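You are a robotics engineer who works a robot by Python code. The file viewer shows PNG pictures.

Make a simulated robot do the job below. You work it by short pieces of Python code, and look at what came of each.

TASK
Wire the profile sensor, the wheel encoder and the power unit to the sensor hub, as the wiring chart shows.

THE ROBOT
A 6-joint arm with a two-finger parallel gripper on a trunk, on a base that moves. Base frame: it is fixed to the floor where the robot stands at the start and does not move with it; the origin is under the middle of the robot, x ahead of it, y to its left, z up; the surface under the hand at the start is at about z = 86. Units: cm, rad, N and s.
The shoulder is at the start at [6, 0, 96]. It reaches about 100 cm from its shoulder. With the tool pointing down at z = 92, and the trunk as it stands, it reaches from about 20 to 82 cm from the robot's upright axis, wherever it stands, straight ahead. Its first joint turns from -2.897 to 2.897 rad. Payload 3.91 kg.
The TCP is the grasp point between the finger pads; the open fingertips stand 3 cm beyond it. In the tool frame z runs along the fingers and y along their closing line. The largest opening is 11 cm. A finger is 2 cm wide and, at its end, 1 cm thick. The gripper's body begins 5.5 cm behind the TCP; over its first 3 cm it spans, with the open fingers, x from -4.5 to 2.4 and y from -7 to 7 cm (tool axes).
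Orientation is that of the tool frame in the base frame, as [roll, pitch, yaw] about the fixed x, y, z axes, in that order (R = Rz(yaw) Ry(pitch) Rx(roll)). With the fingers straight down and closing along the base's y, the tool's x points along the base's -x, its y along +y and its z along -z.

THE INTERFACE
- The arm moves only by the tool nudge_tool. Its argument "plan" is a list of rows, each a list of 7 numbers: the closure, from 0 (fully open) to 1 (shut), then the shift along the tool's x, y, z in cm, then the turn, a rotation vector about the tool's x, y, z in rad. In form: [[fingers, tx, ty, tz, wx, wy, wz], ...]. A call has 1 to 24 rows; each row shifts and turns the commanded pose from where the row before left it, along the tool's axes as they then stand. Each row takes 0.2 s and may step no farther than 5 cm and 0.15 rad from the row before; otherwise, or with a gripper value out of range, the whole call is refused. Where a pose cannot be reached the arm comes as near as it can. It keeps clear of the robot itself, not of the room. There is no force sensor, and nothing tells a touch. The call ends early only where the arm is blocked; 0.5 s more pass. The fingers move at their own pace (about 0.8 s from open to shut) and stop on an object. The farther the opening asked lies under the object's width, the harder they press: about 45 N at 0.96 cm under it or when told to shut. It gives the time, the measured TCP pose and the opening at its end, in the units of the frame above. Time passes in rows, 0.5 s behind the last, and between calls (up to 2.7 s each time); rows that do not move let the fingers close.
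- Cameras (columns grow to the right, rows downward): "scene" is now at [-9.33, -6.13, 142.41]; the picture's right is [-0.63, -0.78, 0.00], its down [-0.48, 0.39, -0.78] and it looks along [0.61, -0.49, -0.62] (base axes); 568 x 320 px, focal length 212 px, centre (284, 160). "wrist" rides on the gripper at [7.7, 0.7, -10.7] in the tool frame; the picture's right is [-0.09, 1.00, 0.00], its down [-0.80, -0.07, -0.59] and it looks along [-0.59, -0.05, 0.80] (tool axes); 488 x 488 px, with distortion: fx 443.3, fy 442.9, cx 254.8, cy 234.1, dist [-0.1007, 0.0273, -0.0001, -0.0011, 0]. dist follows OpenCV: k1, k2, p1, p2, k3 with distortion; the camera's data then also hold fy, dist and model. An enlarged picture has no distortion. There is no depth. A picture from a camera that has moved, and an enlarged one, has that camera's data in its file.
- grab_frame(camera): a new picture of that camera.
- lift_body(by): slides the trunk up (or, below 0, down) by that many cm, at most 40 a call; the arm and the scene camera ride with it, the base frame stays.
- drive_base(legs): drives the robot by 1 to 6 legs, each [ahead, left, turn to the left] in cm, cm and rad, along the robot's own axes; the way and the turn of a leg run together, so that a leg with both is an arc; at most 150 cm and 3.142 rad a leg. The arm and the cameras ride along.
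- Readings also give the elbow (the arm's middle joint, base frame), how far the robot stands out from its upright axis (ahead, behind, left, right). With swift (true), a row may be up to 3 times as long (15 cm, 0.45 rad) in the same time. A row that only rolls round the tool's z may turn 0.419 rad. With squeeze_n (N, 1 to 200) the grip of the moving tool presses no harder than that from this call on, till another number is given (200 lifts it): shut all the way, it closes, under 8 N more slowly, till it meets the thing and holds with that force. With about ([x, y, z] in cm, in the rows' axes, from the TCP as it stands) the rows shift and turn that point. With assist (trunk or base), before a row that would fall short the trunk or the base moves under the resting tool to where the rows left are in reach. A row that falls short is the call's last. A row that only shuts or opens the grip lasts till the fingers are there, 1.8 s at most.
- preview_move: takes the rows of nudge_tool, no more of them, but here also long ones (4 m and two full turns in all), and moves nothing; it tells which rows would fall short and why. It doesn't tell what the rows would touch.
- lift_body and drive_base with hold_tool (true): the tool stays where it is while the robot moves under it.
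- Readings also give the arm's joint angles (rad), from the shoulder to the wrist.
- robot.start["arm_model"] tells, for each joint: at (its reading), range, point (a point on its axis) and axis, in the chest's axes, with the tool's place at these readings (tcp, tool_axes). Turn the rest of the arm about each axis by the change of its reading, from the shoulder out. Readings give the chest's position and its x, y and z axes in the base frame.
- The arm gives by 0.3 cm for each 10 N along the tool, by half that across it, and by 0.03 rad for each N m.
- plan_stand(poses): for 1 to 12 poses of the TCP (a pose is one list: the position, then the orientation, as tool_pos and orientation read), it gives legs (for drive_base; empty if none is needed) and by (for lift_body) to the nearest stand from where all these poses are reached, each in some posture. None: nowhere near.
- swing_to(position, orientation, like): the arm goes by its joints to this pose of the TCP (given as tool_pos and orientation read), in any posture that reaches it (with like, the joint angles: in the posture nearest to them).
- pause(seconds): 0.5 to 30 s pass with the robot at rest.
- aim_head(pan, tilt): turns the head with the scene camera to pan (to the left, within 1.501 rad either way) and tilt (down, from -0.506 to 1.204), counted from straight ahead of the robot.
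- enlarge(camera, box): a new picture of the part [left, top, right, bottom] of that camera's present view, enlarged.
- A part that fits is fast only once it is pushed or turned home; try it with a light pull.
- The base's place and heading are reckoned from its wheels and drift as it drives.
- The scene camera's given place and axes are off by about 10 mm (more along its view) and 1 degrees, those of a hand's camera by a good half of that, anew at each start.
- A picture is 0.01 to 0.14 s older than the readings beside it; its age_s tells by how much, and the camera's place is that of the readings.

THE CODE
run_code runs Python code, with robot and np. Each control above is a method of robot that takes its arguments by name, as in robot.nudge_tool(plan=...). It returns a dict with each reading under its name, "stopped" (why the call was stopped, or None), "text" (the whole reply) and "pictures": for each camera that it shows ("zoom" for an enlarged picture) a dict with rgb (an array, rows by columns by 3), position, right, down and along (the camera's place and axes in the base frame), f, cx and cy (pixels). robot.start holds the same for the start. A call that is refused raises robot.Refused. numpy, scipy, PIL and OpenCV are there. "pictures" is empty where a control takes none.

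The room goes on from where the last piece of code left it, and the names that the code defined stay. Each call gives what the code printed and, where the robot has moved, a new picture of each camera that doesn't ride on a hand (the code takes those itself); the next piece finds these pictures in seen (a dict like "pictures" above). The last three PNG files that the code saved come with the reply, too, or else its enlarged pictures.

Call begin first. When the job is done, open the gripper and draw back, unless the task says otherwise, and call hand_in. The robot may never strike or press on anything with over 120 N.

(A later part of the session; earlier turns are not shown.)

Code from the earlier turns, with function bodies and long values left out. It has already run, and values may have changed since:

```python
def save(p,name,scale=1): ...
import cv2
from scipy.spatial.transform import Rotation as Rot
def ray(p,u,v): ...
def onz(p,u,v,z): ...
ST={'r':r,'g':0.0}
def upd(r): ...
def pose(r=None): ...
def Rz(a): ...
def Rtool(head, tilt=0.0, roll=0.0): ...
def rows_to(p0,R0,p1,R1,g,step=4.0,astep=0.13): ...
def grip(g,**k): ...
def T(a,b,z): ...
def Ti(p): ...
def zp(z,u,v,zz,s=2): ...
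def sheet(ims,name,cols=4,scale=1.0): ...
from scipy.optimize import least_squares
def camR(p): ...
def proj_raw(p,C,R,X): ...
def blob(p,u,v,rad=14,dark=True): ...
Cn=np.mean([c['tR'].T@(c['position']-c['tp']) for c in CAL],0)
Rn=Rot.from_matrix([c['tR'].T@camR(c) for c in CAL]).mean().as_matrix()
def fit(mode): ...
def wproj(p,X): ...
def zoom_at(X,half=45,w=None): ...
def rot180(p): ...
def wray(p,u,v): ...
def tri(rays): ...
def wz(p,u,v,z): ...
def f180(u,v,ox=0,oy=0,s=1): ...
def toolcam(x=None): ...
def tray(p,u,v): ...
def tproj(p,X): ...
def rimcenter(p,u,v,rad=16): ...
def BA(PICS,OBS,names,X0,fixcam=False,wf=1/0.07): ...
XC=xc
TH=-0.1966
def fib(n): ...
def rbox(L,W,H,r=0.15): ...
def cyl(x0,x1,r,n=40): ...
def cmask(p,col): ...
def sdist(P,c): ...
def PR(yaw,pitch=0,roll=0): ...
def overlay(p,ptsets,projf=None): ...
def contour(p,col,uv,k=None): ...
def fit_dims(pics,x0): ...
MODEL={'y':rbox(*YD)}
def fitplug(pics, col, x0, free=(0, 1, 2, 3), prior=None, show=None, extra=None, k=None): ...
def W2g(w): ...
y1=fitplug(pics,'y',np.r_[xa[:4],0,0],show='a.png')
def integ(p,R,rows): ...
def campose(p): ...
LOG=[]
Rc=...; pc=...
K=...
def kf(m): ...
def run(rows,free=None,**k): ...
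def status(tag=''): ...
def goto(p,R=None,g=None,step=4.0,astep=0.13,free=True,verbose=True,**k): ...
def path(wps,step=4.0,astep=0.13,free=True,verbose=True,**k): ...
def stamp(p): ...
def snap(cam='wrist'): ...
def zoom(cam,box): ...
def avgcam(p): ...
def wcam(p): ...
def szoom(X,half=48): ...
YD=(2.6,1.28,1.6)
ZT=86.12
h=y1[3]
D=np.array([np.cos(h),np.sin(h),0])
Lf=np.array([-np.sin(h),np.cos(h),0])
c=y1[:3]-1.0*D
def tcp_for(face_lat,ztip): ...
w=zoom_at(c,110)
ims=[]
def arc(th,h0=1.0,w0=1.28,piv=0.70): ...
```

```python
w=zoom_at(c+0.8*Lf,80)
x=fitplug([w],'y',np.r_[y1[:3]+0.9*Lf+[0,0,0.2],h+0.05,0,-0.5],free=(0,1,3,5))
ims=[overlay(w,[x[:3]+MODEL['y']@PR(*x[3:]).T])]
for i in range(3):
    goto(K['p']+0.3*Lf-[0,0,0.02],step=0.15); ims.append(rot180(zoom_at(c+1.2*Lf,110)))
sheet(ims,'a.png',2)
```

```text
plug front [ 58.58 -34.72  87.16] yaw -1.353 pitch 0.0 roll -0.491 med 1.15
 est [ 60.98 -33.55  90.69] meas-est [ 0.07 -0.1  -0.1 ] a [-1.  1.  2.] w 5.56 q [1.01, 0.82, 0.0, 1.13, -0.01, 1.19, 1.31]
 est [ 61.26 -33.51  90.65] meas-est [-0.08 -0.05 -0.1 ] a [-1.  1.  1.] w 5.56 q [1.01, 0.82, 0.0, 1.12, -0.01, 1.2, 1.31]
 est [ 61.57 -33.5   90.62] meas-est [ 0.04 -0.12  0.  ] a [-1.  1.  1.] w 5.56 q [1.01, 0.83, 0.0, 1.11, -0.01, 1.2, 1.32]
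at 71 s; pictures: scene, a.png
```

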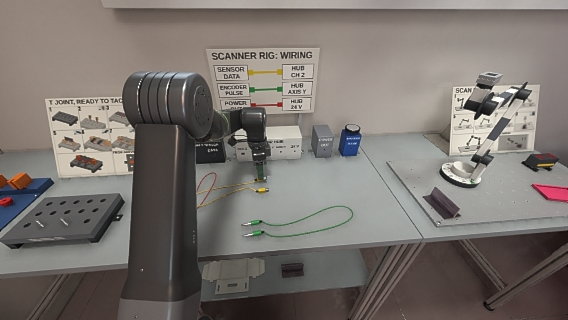

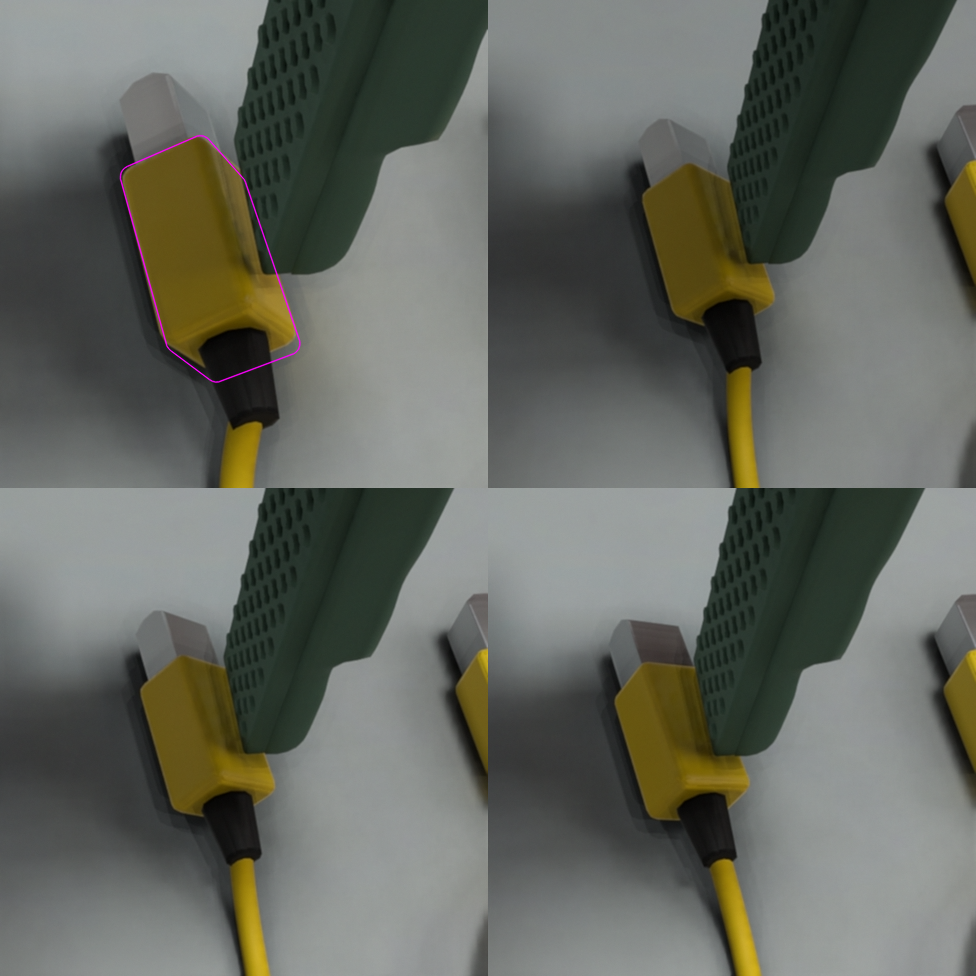

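```python
ims=[]
goto(K['p']+0.25*Lf-[0,0,0.15],step=0.1); ims.append(rot180(zoom_at(c+1.7*Lf,110)))
goto(K['p']+[0,0,0.4],step=0.1); ims.append(rot180(zoom_at(c+1.7*Lf,110)))
goto(K['p']+[0,0,1.5],step=0.5); ims.append(rot180(zoom_at(c+1.7*Lf,110)))
upd(robot.pause(seconds=2)); ims.append(rot180(zoom_at(c+1.7*Lf,110)))
sheet(ims,'a.png',2)
```

```text
est [ 61.82 -33.48  90.48] meas-est [ 0.04 -0.09  0.03] a [-1.  1.  1.] w 5.56 q [1.01, 0.83, 0.0, 1.1, -0.01, 1.2, 1.32]
 est [ 61.81 -33.47  90.88] meas-est [-0.07  0.   -0.04] a [-1. -1.  1.] w 5.56 q [1.01, 0.83, 0.0, 1.1, -0.01, 1.21, 1.32]
 est [ 61.83 -33.49  92.37] meas-est [ 0.06 -0.04 -0.  ] a [-0. -1.  1.] w 5.56 q [1.01, 0.81, 0.0, 1.08, -0.01, 1.24, 1.32]
at 76 s; pictures: scene, a.png
```

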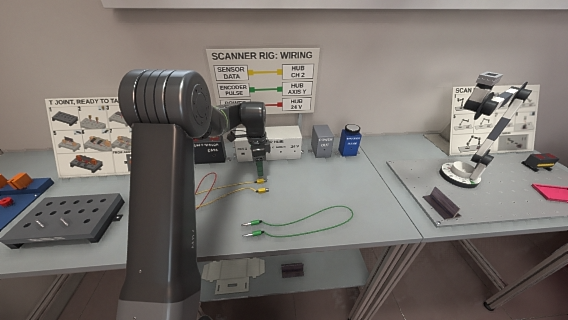

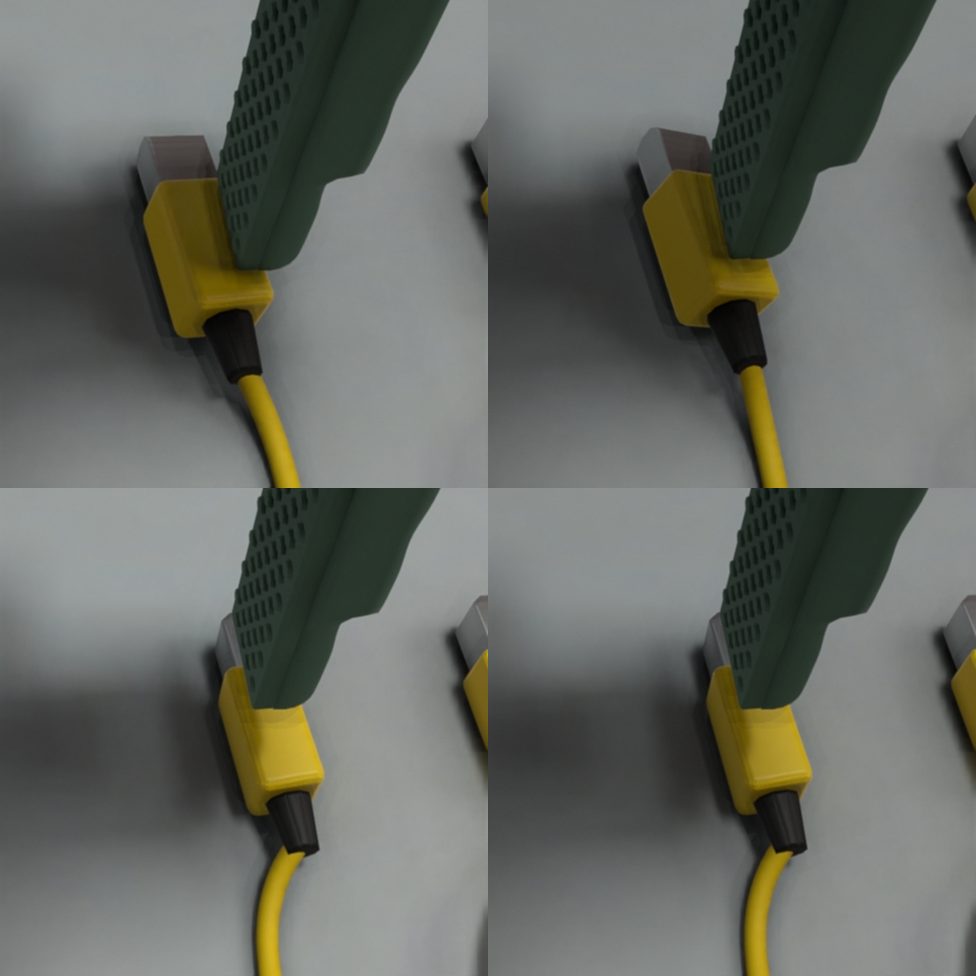

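```python
def DL(h): return np.array([np.cos(h),np.sin(h),0]),np.array([-np.sin(h),np.cos(h),0])
cc=c+1.3*Lf
goto(np.r_[cc[:2],93],Rtool(h+0.1),g=0.3); pa=zoom_at(cc,80)
goto(np.r_[(cc+3*D-1.5*Lf)[:2],92.5]); pb=zoom_at(cc,80)
y1=fitplug([pa,pb],'y',np.r_[cc+1.0*D,h+0.12,0,0],show='a.png',prior=[(2,ZT+0.8,0.01)])
```

```text
est [ 58.37 -33.81  93.03] meas-est [ 0.02 -0.01  0.06] a [-0. -2.  1.] w 7.75 q [1.03, 0.74, 0.0, 1.2, -0.0, 1.2, 1.2]
 est [ 57.12 -36.98  92.5 ] meas-est [-0.14 -0.06 -0.01] a [ 1. -2.  0.] w 7.75 q [1.08, 0.74, 0.0, 1.22, 0.0, 1.18, 1.14]
plug front [ 58.43 -34.96  86.54] yaw -1.384 pitch 0.0 roll 0.0 med 0.93
at 77 s; pictures: scene, a.png
```

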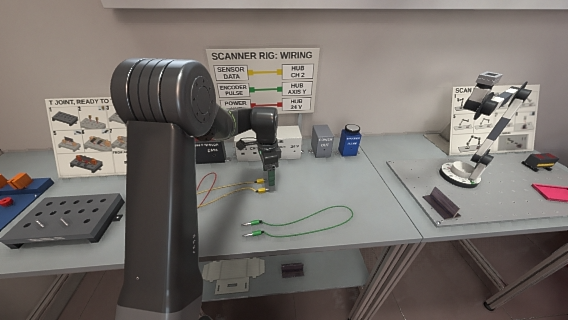

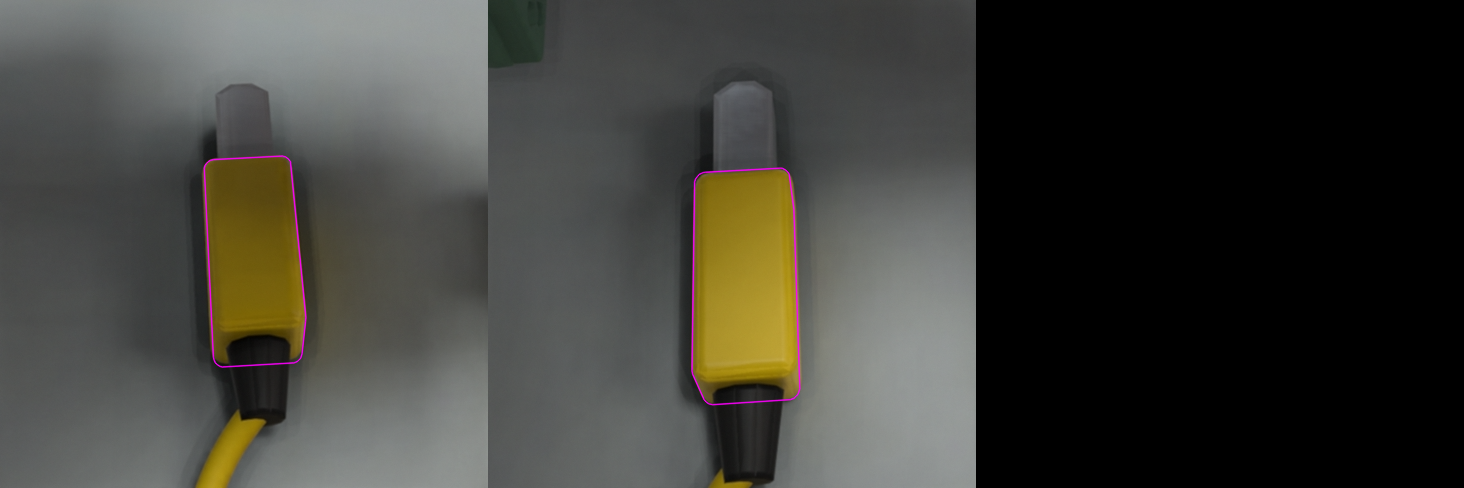

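```python
YD=(2.6,1.22,1.58); MODEL['y']=rbox(*YD)
y1[2]=ZT+0.79; y1=fitplug([pa,pb],'y',y1,free=(0,1,3))
h=y1[3]; D,Lf=DL(h); c=y1[:3]-1.3*D
SG=-1; OP=4.0
def tcp_for(face_lat,ztip): return np.r_[(c+SG*(face_lat+OP/2)*Lf)[:2],ztip+3]
OP=11*0.7
goto(tcp_for(-1.1,89.5),Rtool(h),g=0.3)
goto(tcp_for(-1.1,ZT+0.8),step=1.0)
ims=[]
goto(tcp_for(-0.5,ZT+0.8),step=0.2); ims.append(rot180(zoom_at(c,110)))
for ths in ([0.1,0.2,0.3,0.4,0.5],[0.6,0.7,0.8,0.9,1.0]):
    path([(arc(t,0.8,1.22,0.72),None) for t in ths]); ims.append(rot180(zoom_at(c+SG*0.5*Lf,110)))
for i in range(3):
    goto(K['p']+SG*0.3*Lf,step=0.15); ims.append(rot180(zoom_at(c+SG*1.2*Lf,110)))
sheet(ims,'a.png',3)
```

```text
plug front [ 58.39 -34.82  86.91] yaw -1.385 pitch 0.0 roll 0.0 med 2.16
 est [ 55.45 -34.04  92.47] meas-est [ 0.    0.01 -0.06] a [-1. -1. -2.] w 7.75 q [1.04, 0.69, 0.0, 1.3, -0.0, 1.15, 1.22]
 est [ 55.47 -34.07  89.93] meas-est [ 0.04 -0.03  0.03] a [ 0. -0. -1.] w 7.75 q [1.04, 0.72, 0.0, 1.32, -0.0, 1.09, 1.22]
 est [ 54.85 -34.15  89.93] meas-est [-0.04  0.04  0.01] a [ 0. -0. -1.] w 7.75 q [1.04, 0.71, 0.0, 1.34, -0.0, 1.08, 1.21]
 est [ 54.36 -34.28  90.41] meas-est [ 0.07 -0.09  0.03] a [ 0. -0. -1.] w 7.75 q [1.05, 0.7, 0.0, 1.35, 0.0, 1.09, 1.21]
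 est [ 53.64 -34.38  90.6 ] meas-est [-0.03  0.05  0.08] a [ 0. -0. -1.] w 7.75 q [1.05, 0.68, 0.0, 1.38, 0.0, 1.08, 1.2]
 est [ 53.36 -34.44  90.59] meas-est [-0.   -0.08 -0.  ] a [ 0. -0. -1.] w 7.75 q [1.05, 0.68, 0.0, 1.38, 0.0, 1.08, 1.2]
 est [ 53.07 -34.48  90.59] meas-est [0.06 0.07 0.05] a [ 0. -0. -1.] w 7.75 q [1.05, 0.68, 0.0, 1.39, 0.0, 1.07, 1.2]
 est [ 52.81 -34.54  90.61] meas-est [ 0.12 -0.05  0.03] a [ 0. -0. -0.] w 7.75 q [1.06, 0.67, 0.0, 1.4, 0.0, 1.07, 1.2]
at 85 s; pictures: scene, a.png
```

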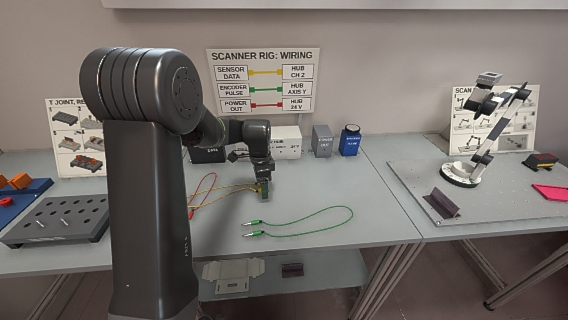

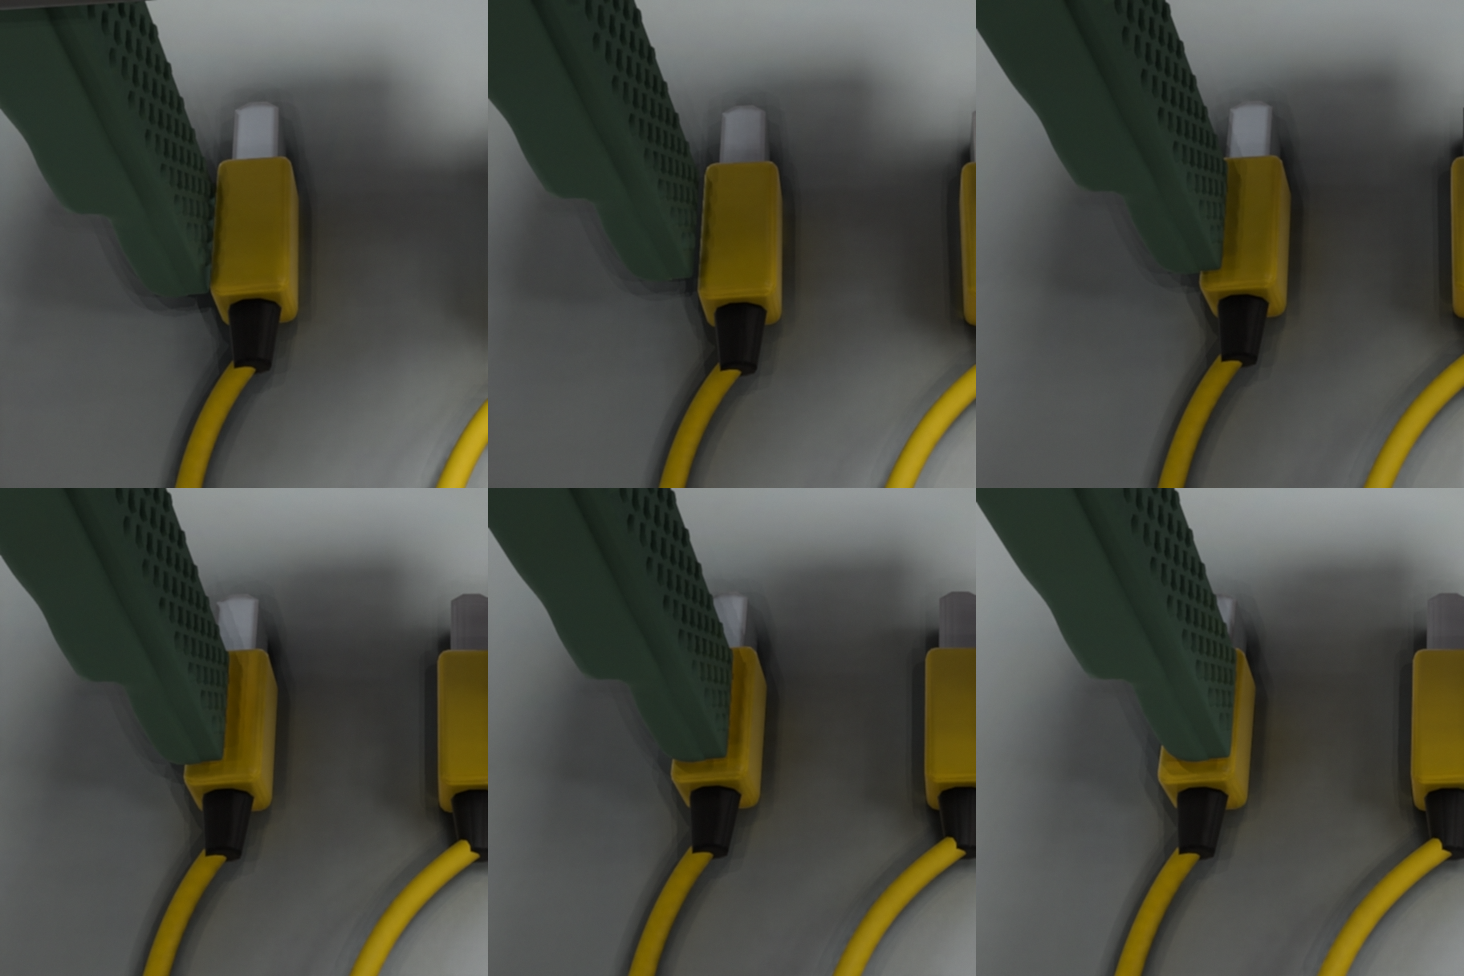

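```python
ZT=86.03
goto(K['p']+[0,0,2.5],step=1.0)
cc=c-1.0*Lf; cc[2]=ZT+0.8
goto(np.r_[cc[:2],92.5],g=0.5); pa=zoom_at(cc,80)
y1=fitplug([pa],'y',np.r_[cc+1.3*D,h,0,0],free=(0,1,3),show='b.png')
h=y1[3]; D,Lf=DL(h); c=y1[:3]-1.15*D
SG=1; OP=5.56
goto(tcp_for(-1.1,89.5),Rtool(h))
goto(tcp_for(-1.1,ZT+1.0),step=1.0)
ims=[]
goto(tcp_for(-0.58,ZT+1.0),step=0.2)
for ths in ([0.1,0.2,0.3,0.4,0.5],[0.6,0.7,0.8,0.9,1.0]):
    path([(arc(t,1.0,1.25,0.68),None) for t in ths]); ims.append(rot180(zoom_at(c+SG*0.5*Lf,110)))
sheet(ims,'a.png',3)
```

```text
est [ 52.81 -34.54  93.08] meas-est [-0.01 -0.06 -0.08] a [ 0. -0. -0.] w 7.75 q [1.06, 0.64, 0.0, 1.38, 0.0, 1.13, 1.19]
 est [ 57.16 -33.75  92.51] meas-est [-0.01 -0.03  0.02] a [-0.  2. -0.] w 5.54 q [1.03, 0.72, 0.0, 1.24, -0.0, 1.18, 1.23]
plug front [ 57.56 -34.91  86.83] yaw -1.398 pitch 0.0 roll 0.0 med 2.77
 est [ 59.02 -33.53  92.5 ] meas-est [-0.   -0.11 -0.01] a [-1.  3.  3.] w 5.54 q [1.02, 0.76, 0.0, 1.18, -0.0, 1.21, 1.24]
 est [ 59.   -33.49  90.03] meas-est [-0.05 -0.02  0.01] a [-1.  2.  2.] w 5.54 q [1.02, 0.78, 0.0, 1.21, 0.0, 1.15, 1.24]
 est [ 59.56 -33.38  90.06] meas-est [0.07 0.04 0.07] a [-2.  2.  2.] w 5.54 q [1.01, 0.8, 0.0, 1.19, 0.0, 1.16, 1.25]
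 est [ 60.19 -33.26  90.5 ] meas-est [ 0.07  0.09 -0.04] a [-2.  2.  2.] w 5.54 q [1.01, 0.8, 0.0, 1.16, 0.0, 1.18, 1.25]
 est [ 60.93 -33.15  90.63] meas-est [-0.02 -0.01  0.03] a [-0.  2.  1.] w 5.54 q [1.01, 0.82, 0.0, 1.13, 0.0, 1.2, 1.25]
at 93 s; pictures: scene, b.png, a.png
```

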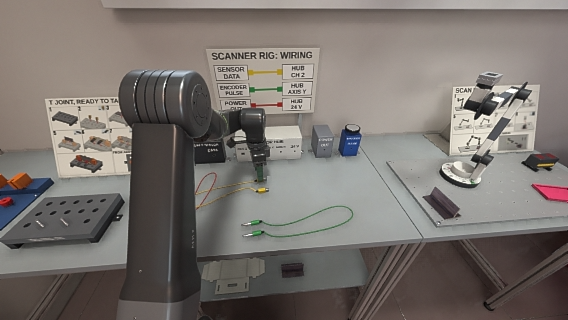

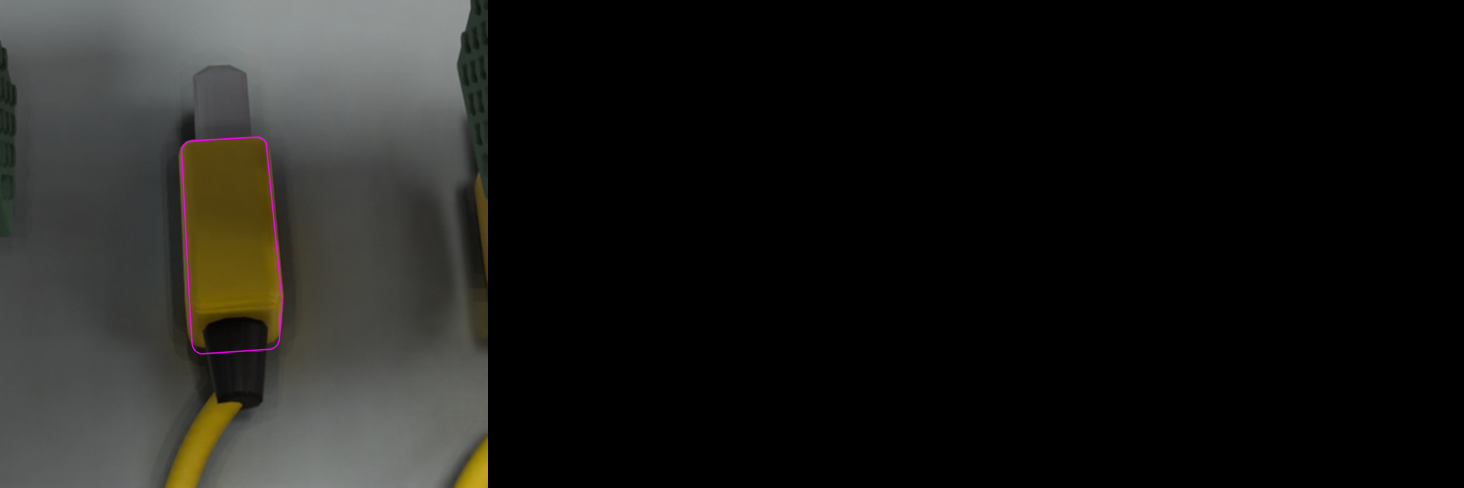

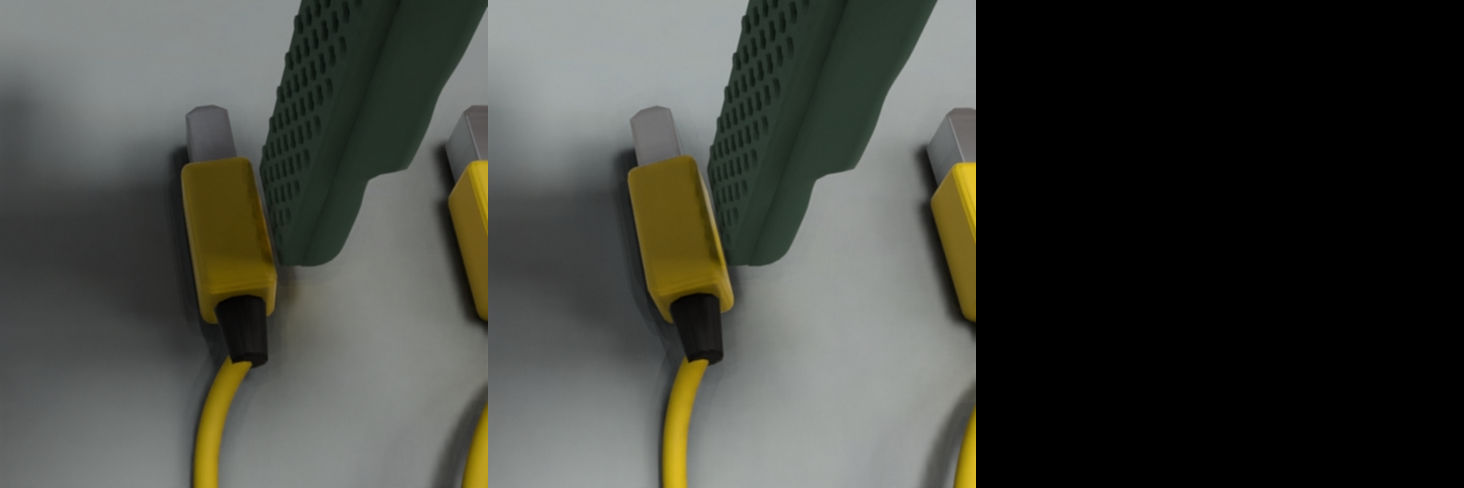

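```python
ims=[]
for dl,dz in [(0.5,0.06),(0.5,-0.04),(0.35,-0.12),(0.2,-0.15),(0.05,-0.12)]:
    goto(K['p']+dl*Lf+[0,0,dz],step=0.12); ims.append(rot180(zoom_at(c+2*Lf,110)))
sheet(ims,'a.png',3)
```

```text
est [ 61.41 -33.06  90.69] meas-est [-0.03  0.04 -0.02] a [-1.  1.  1.] w 5.54 q [1.0, 0.82, 0.0, 1.12, 0.0, 1.2, 1.26]
 est [ 61.89 -32.98  90.66] meas-est [-0.04 -0.1  -0.01] a [-1.  1.  1.] w 5.54 q [1.0, 0.83, 0.0, 1.1, 0.0, 1.21, 1.26]
 est [ 62.24 -32.94  90.53] meas-est [-0.01 -0.01  0.  ] a [-1.  1.  1.] w 5.54 q [1.0, 0.84, 0.0, 1.09, 0.0, 1.22, 1.26]
 est [ 62.45 -32.89  90.37] meas-est [ 0.05  0.1  -0.04] a [-0. -1.  1.] w 5.54 q [1.0, 0.85, 0.0, 1.08, 0.0, 1.22, 1.26]
 est [ 62.51 -32.89  90.26] meas-est [ 0.03 -0.04  0.03] a [-0. -1.  1.] w 5.54 q [1.0, 0.85, 0.0, 1.08, 0.0, 1.22, 1.26]
at 98 s; pictures: scene, a.png
```

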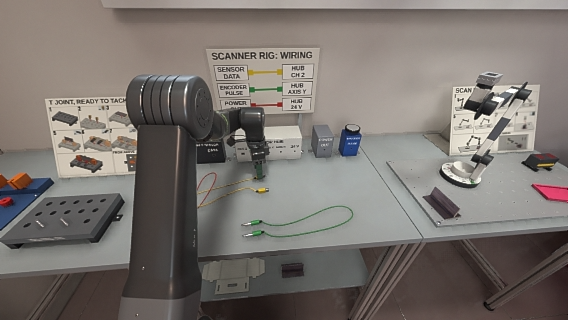

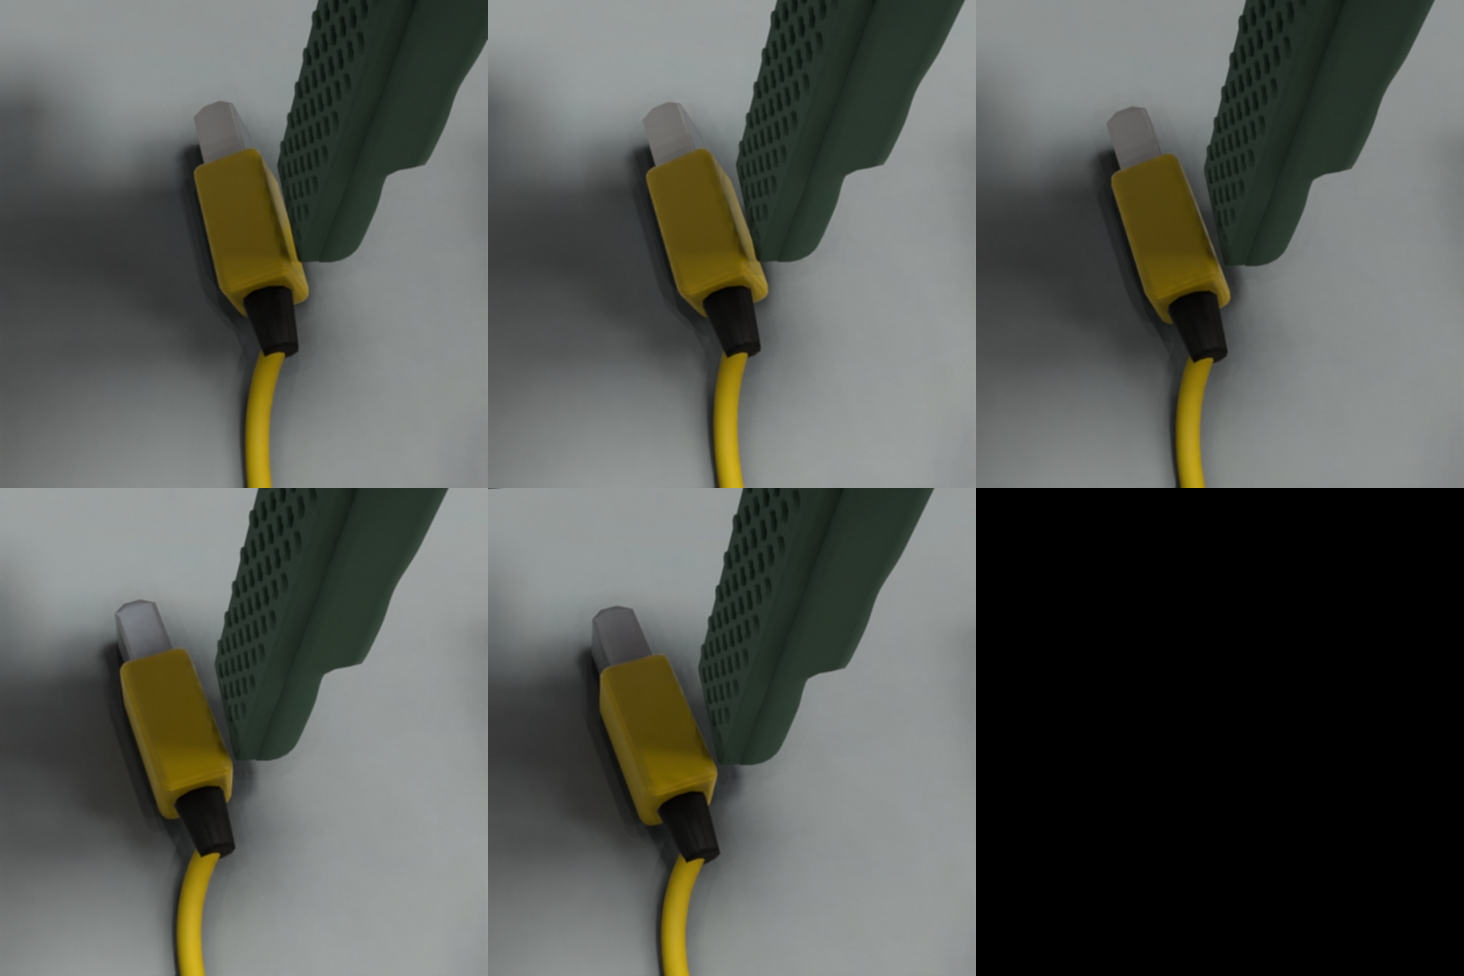

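```python
goto(K['p']-0.3*Lf+[0,0,0.0],step=0.3,verbose=False); goto(K['p']+[0,0,3],step=1.5)
for uv in [(426,186),(517,216),(428,116),(374,106),(567,225)]: print(Ti(onz(p1_:=None or {'position':np.array([-15.63,-7.66,139.5]),'right':np.array([-0.985,-0.17,0]),'down':np.array([-0.143,0.829,-0.54]),'along':np.array([0.092,-0.532,-0.841]),'f':212.3,'cx':284.,'cy':160.},*uv,0)))
print('base',Ti([-5.14,-22.2,0]))
upd(robot.aim_head(pan=1.5,tilt=1.1)); sb=snap('scene'); save(sb,'a.png',2)
upd(robot.aim_head(pan=-1.5,tilt=1.1)); sc=snap('scene'); save(sc,'b.png',2)
upd(robot.aim_head(pan=-0.95,tilt=0.75))
```

```text
est [ 62.24 -32.92  93.28] meas-est [0.02 0.05 0.  ] a [-0. -1.  0.] w 5.54 q [1.0, 0.81, 0.0, 1.06, 0.0, 1.27, 1.26]
[ -85.62 -110.19    0.  ]
[-142.82 -108.56    0.  ]
[ -85.76 -184.7     0.  ]
[ -38.5  -180.21    0.  ]
[-172.12 -113.44    0.  ]
base [ -0.7  -22.78   0.  ]
at 106 s; pictures: scene, a.png, b.png
```

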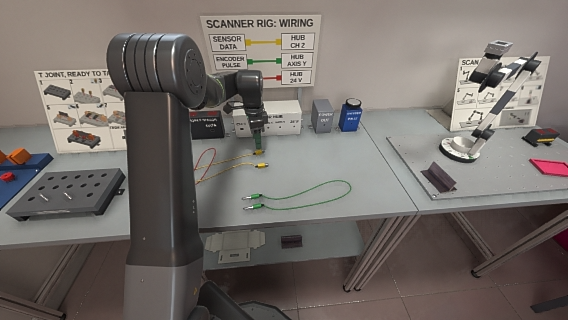

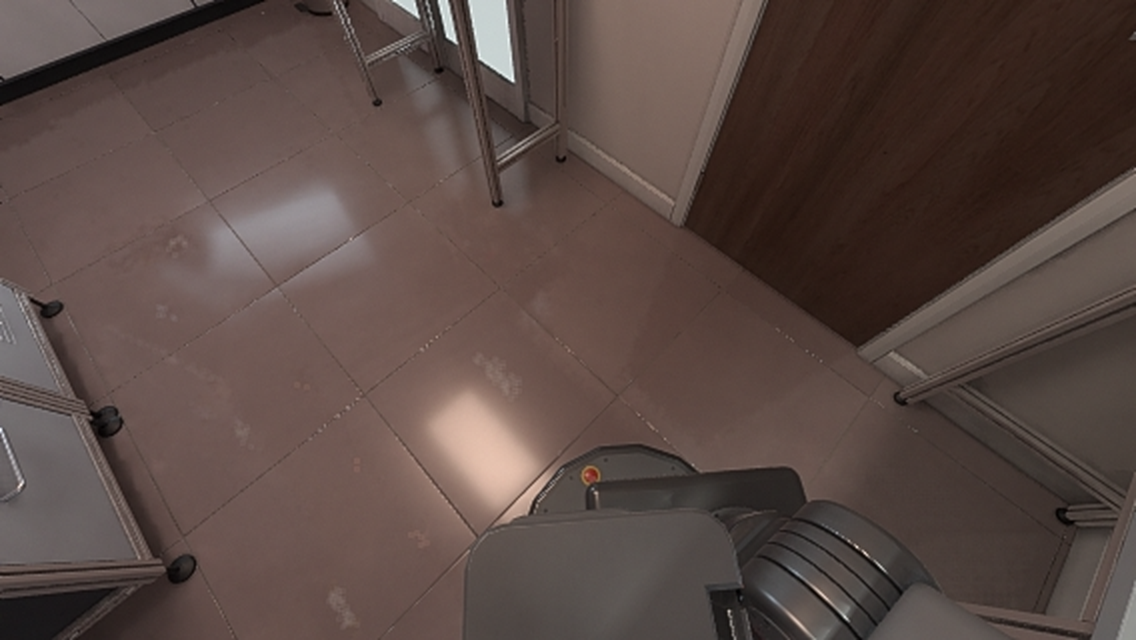

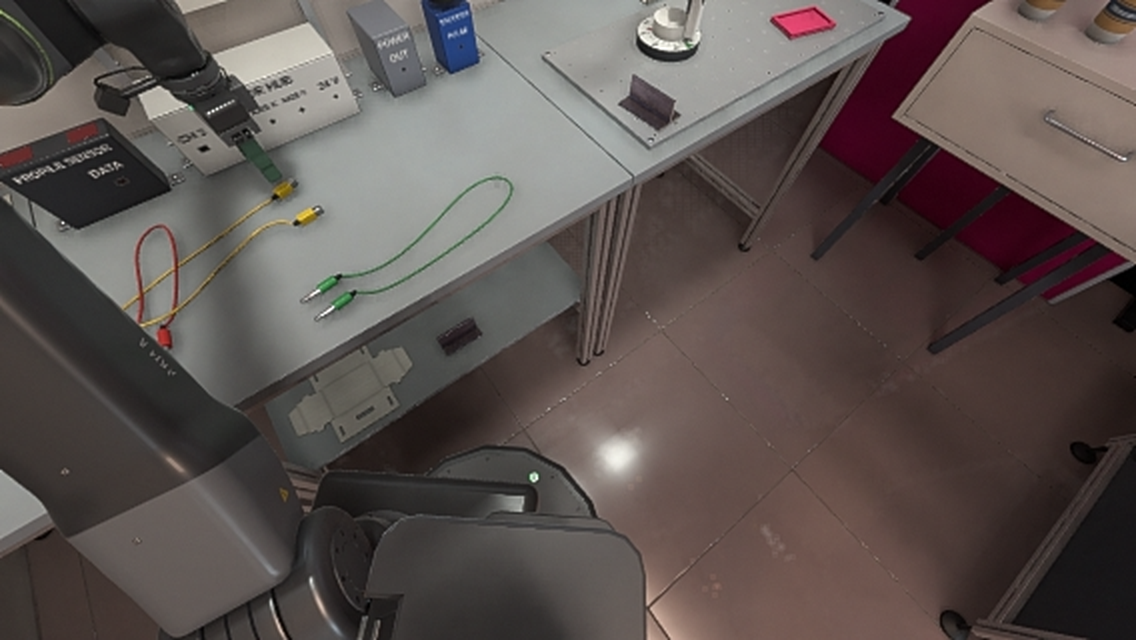

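```python
goto(T(55,-30,99),Rtool(TH-np.pi/2),g=0.0)
EP=[]
for a,b,z in [(34,-27,95),(29,-27,93)]:
    goto(T(a,b,z)); EP.append(snap())
sheet([rot180(p) for p in EP],'a.png',2,1.5)
```

```text
est [ 54.99 -29.98  98.99] meas-est [-0.01  0.01 -0.  ] a [-2. -3. -0.] w 10.98 q [0.96, 0.59, 0.0, 1.27, -0.0, 1.28, 1.47]
 est [ 34.08 -26.97  94.99] meas-est [ 0.03  0.01 -0.  ] a [-1. -3. -0.] w 10.98 q [0.93, 0.21, 0.0, 1.93, -0.0, 1.0, 1.5]
 est [ 28.98 -26.94  93.08] meas-est [-0.02  0.06  0.08] a [-1. -4. -0.] w 10.98 q [0.95, 0.14, 0.0, 2.08, -0.0, 0.92, 1.49]
at 111 s; pictures: scene, a.png
```

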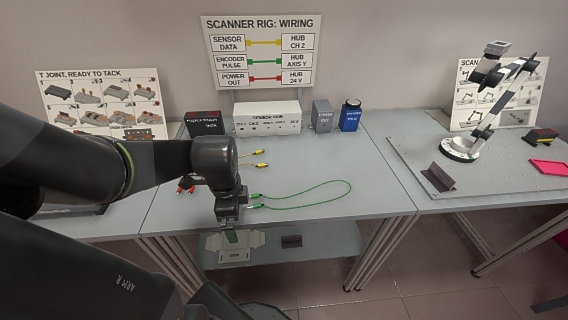

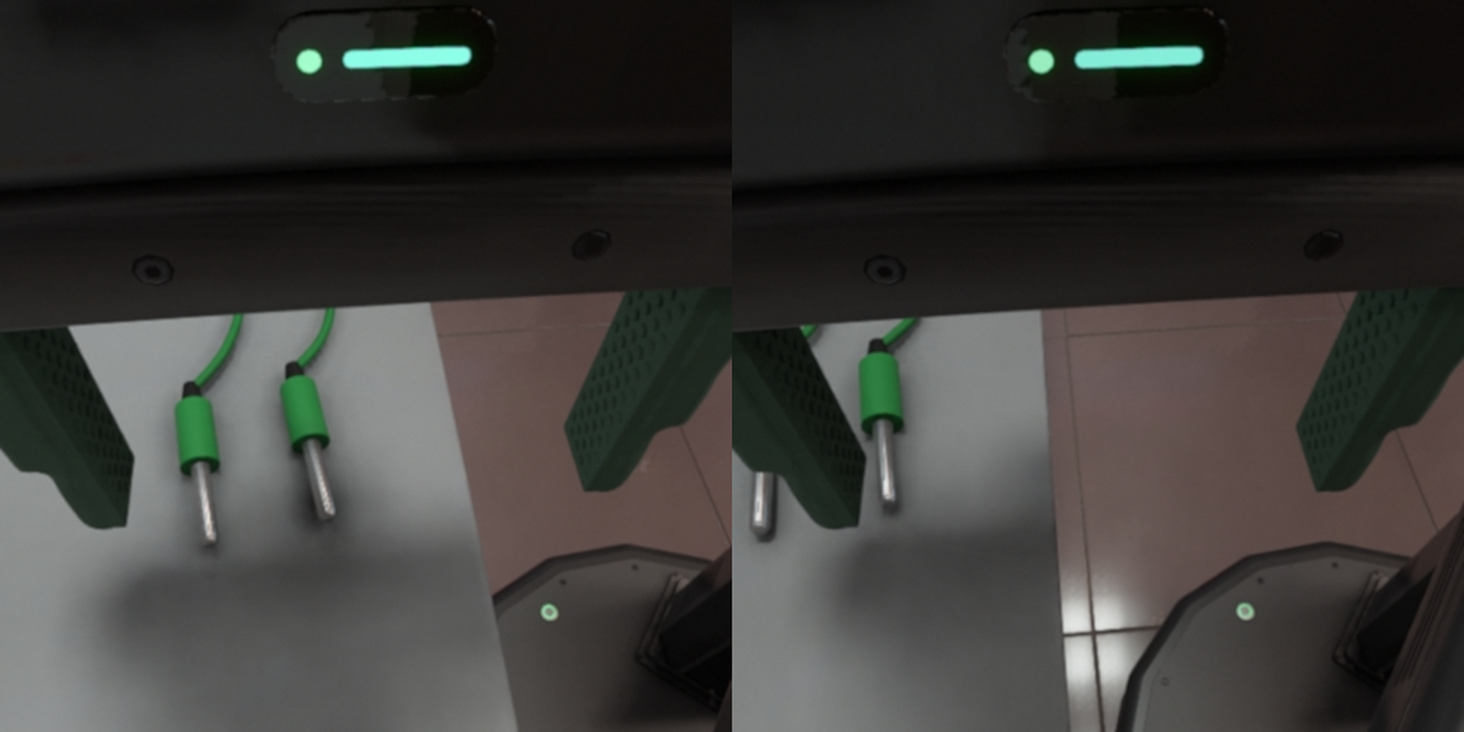

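```python
def edge_pts(p,rows_,u0f,halfw=12):
    I=p['rgb'].astype(float); g=cv2.GaussianBlur(I[...,1]-0.8*I[...,0],(0,0),1.0); out=[]
    for v in rows_:
        u0=int(u0f(v)); d=np.gradient(g[v,u0-halfw:u0+halfw+1]); k=np.argmax(np.abs(d[1:-1]))+1
        ww=np.abs(d[k-1:k+2]); out.append((u0-halfw+k+(ww[2]-ww[0])/ww.sum(),v))
    return out
for p,(A,B) in zip(EP,[(f180(431,305,0,0,1.5),f180(517,725,0,0,1.5)),(f180(1041,312,732,0,1.5),f180(1070,725,732,0,1.5))]):
    pts=edge_pts(p,range(10,280,30),lambda v:A[0]+(B[0]-A[0])*(v-A[1])/(B[1]-A[1]),6)
    print(np.array([Ti(wz(p,u,v,ZT))[:2] for u,v in pts]).T)
goto(T(45,-30,98))
h=TH-1.2; D,Lf=DL(h); cc=T(61.2,-33.3,ZT+0.8)
goto(np.r_[cc[:2],93.5],Rtool(h),g=0.5); pa=zoom_at(cc,90)
y1=fitplug([pa],'y',np.r_[cc+1.3*D,h,0,0],free=(0,1,3),show='a.png')
```

```text
[[ 29.94  29.94  29.94  29.93  29.93  29.92  29.95  29.94  29.92]
 [-21.97 -23.23 -24.57 -26.01 -27.55 -29.22 -31.04 -33.02 -35.21]]
[[ 29.88  29.91  29.91  29.88  30.01  29.96  29.97  29.97  29.98]
 [-22.1  -23.24 -24.45 -25.75 -27.16 -28.67 -30.31 -32.11 -34.1 ]]
 est [ 44.99 -30.15  97.94] meas-est [-0.   -0.06 -0.02] a [-1. -1.  2.] w 10.98 q [0.99, 0.4, 0.0, 1.58, -0.0, 1.15, 1.44]
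 est [ 61.11 -33.31  93.45] meas-est [-0.03 -0.   -0.01] a [ 2.  1. -5.] w 5.49 q [1.01, 0.79, 0.0, 1.09, 0.0, 1.26, 1.06]
plug front [ 61.07 -34.31  86.83] yaw -1.182 pitch 0.0 roll 0.0 med 1.72
at 114 s; pictures: scene, a.png
```

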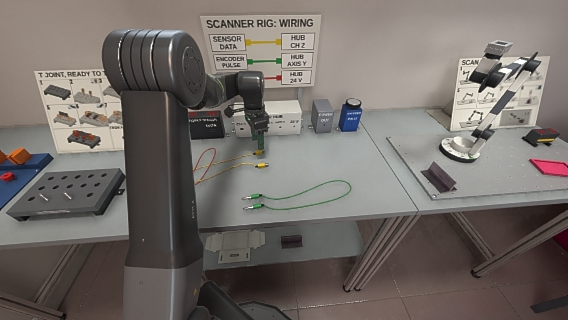

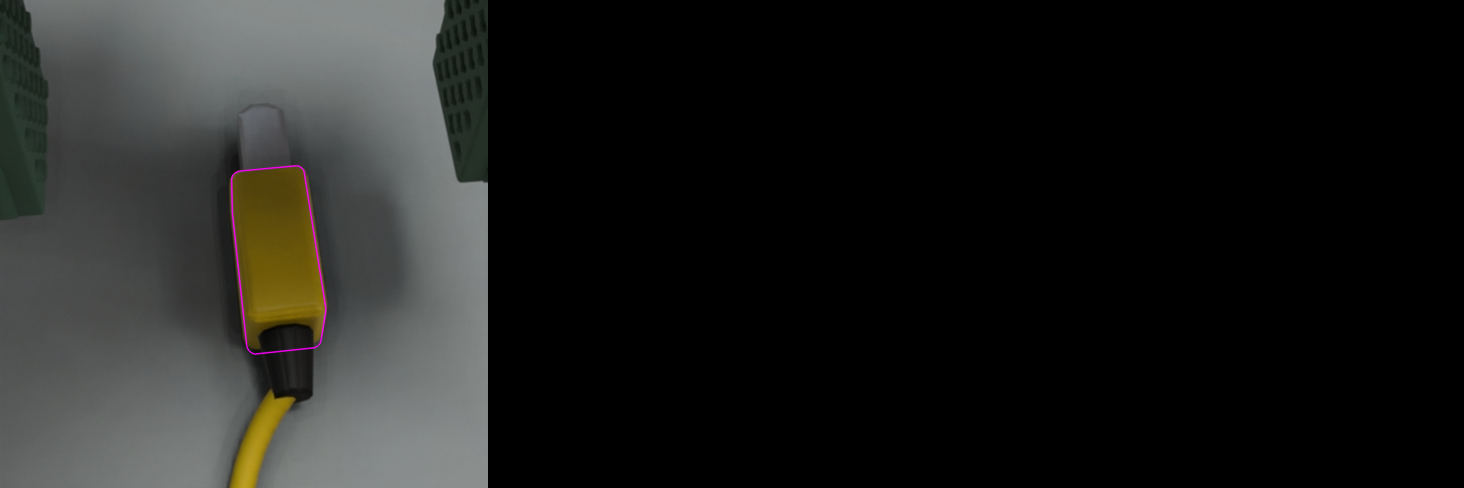

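```python
h=y1[3]; D,Lf=DL(h); c=y1[:3]-1.3*D
goto(np.r_[c[:2],ZT+3.45],Rtool(h),g=W2g(3.2),step=1.0)
grip(1.0,squeeze_n=25); run([[1,0,0,0,0,0,0]]*2); print(ST['r']['grip_width'])
G0=zoom('wrist',[165,90,325,250])
goto(K['p']+[0,0,6],step=1.5)
G1=snap(); sheet([rot180(G0),rot180(G1)],'a.png',2,1.3); save(szoom(T(52,-22,87),70),'b.png',2)
```

```text
est [ 60.54 -33.13  89.55] meas-est [-0.04 -0.04  0.09] a [ 2. -4.  0.] w 3.13 q [1.01, 0.82, 0.0, 1.16, 0.0, 1.16, 1.03]
width 1.23
1.23
 est [ 60.52 -33.14  95.62] meas-est [-0.   -0.05  0.06] a [4. 1. 0.] w 1.23 q [1.01, 0.75, 0.0, 1.09, 0.0, 1.3, 1.03]
at 119 s; pictures: scene, a.png, b.png
```

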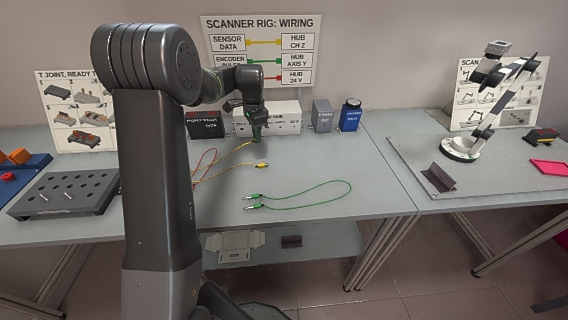

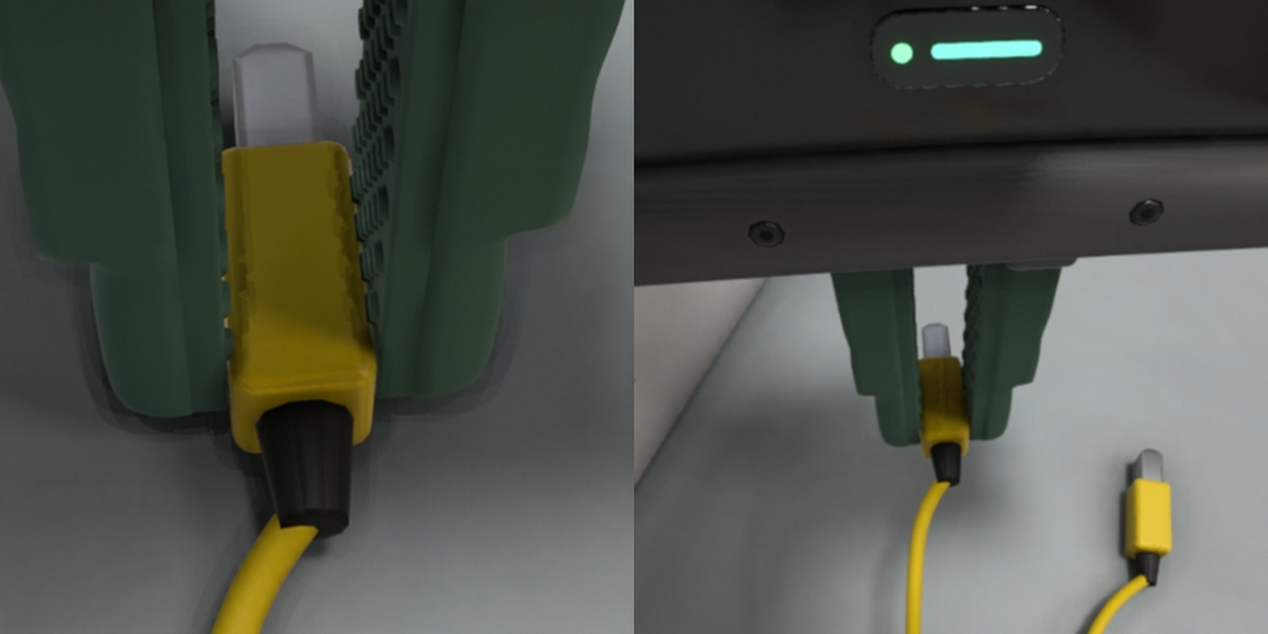

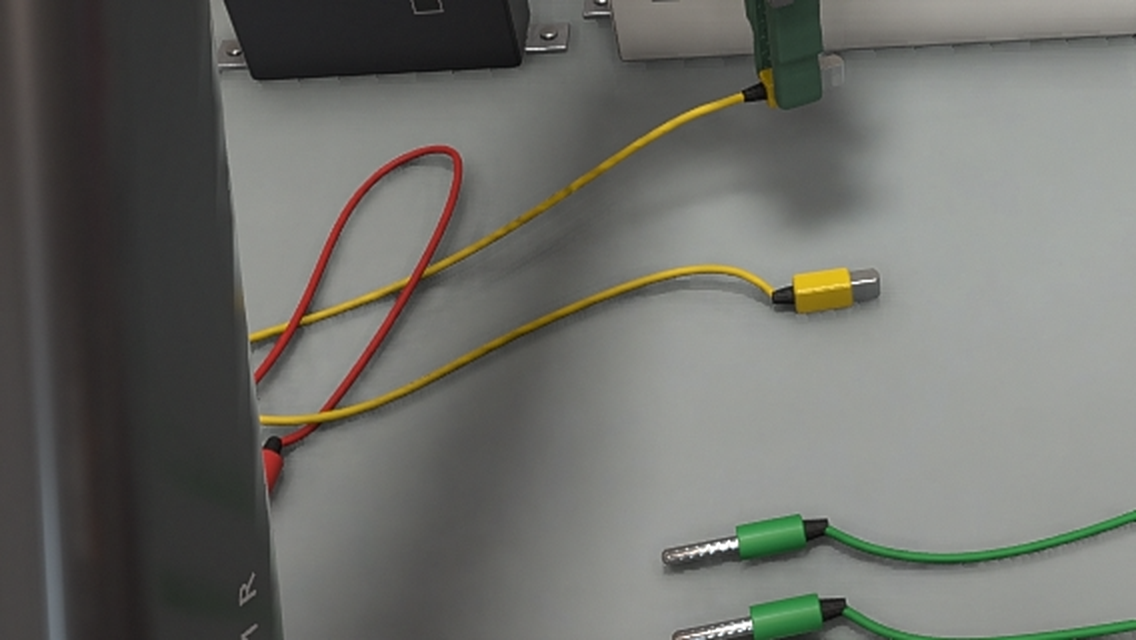

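```python
path([(T(50,-31,93.5),Rtool(TH-1.5)),(T(40,-30,93.5),Rtool(TH-1.57))],step=2.0)
upd(robot.aim_head(pan=-1.25,tilt=0.8)); save(szoom(T(45,-22,87),90),'a.png',2)
path([(T(31,-29,92.5),Rtool(TH-1.57))],step=2.0)
save(szoom(T(45,-22,87),90),'b.png',2); w=snap(); sheet([rot180(w)],'c.png',1,1.5)
```

```text
est [ 40.03 -30.    93.44] meas-est [ 0.01  0.   -0.02] a [ 1.  1. -3.] w 1.23 q [1.0, 0.37, 0.0, 1.78, -0.0, 0.99, 1.44]
 est [ 30.88 -28.93  92.49] meas-est [-0.07  0.04 -0.  ] a [ 1.  1. -3.] w 1.23 q [1.01, 0.21, 0.0, 2.03, 0.0, 0.91, 1.43]
at 124 s; pictures: scene, a.png, b.png, c.png
```

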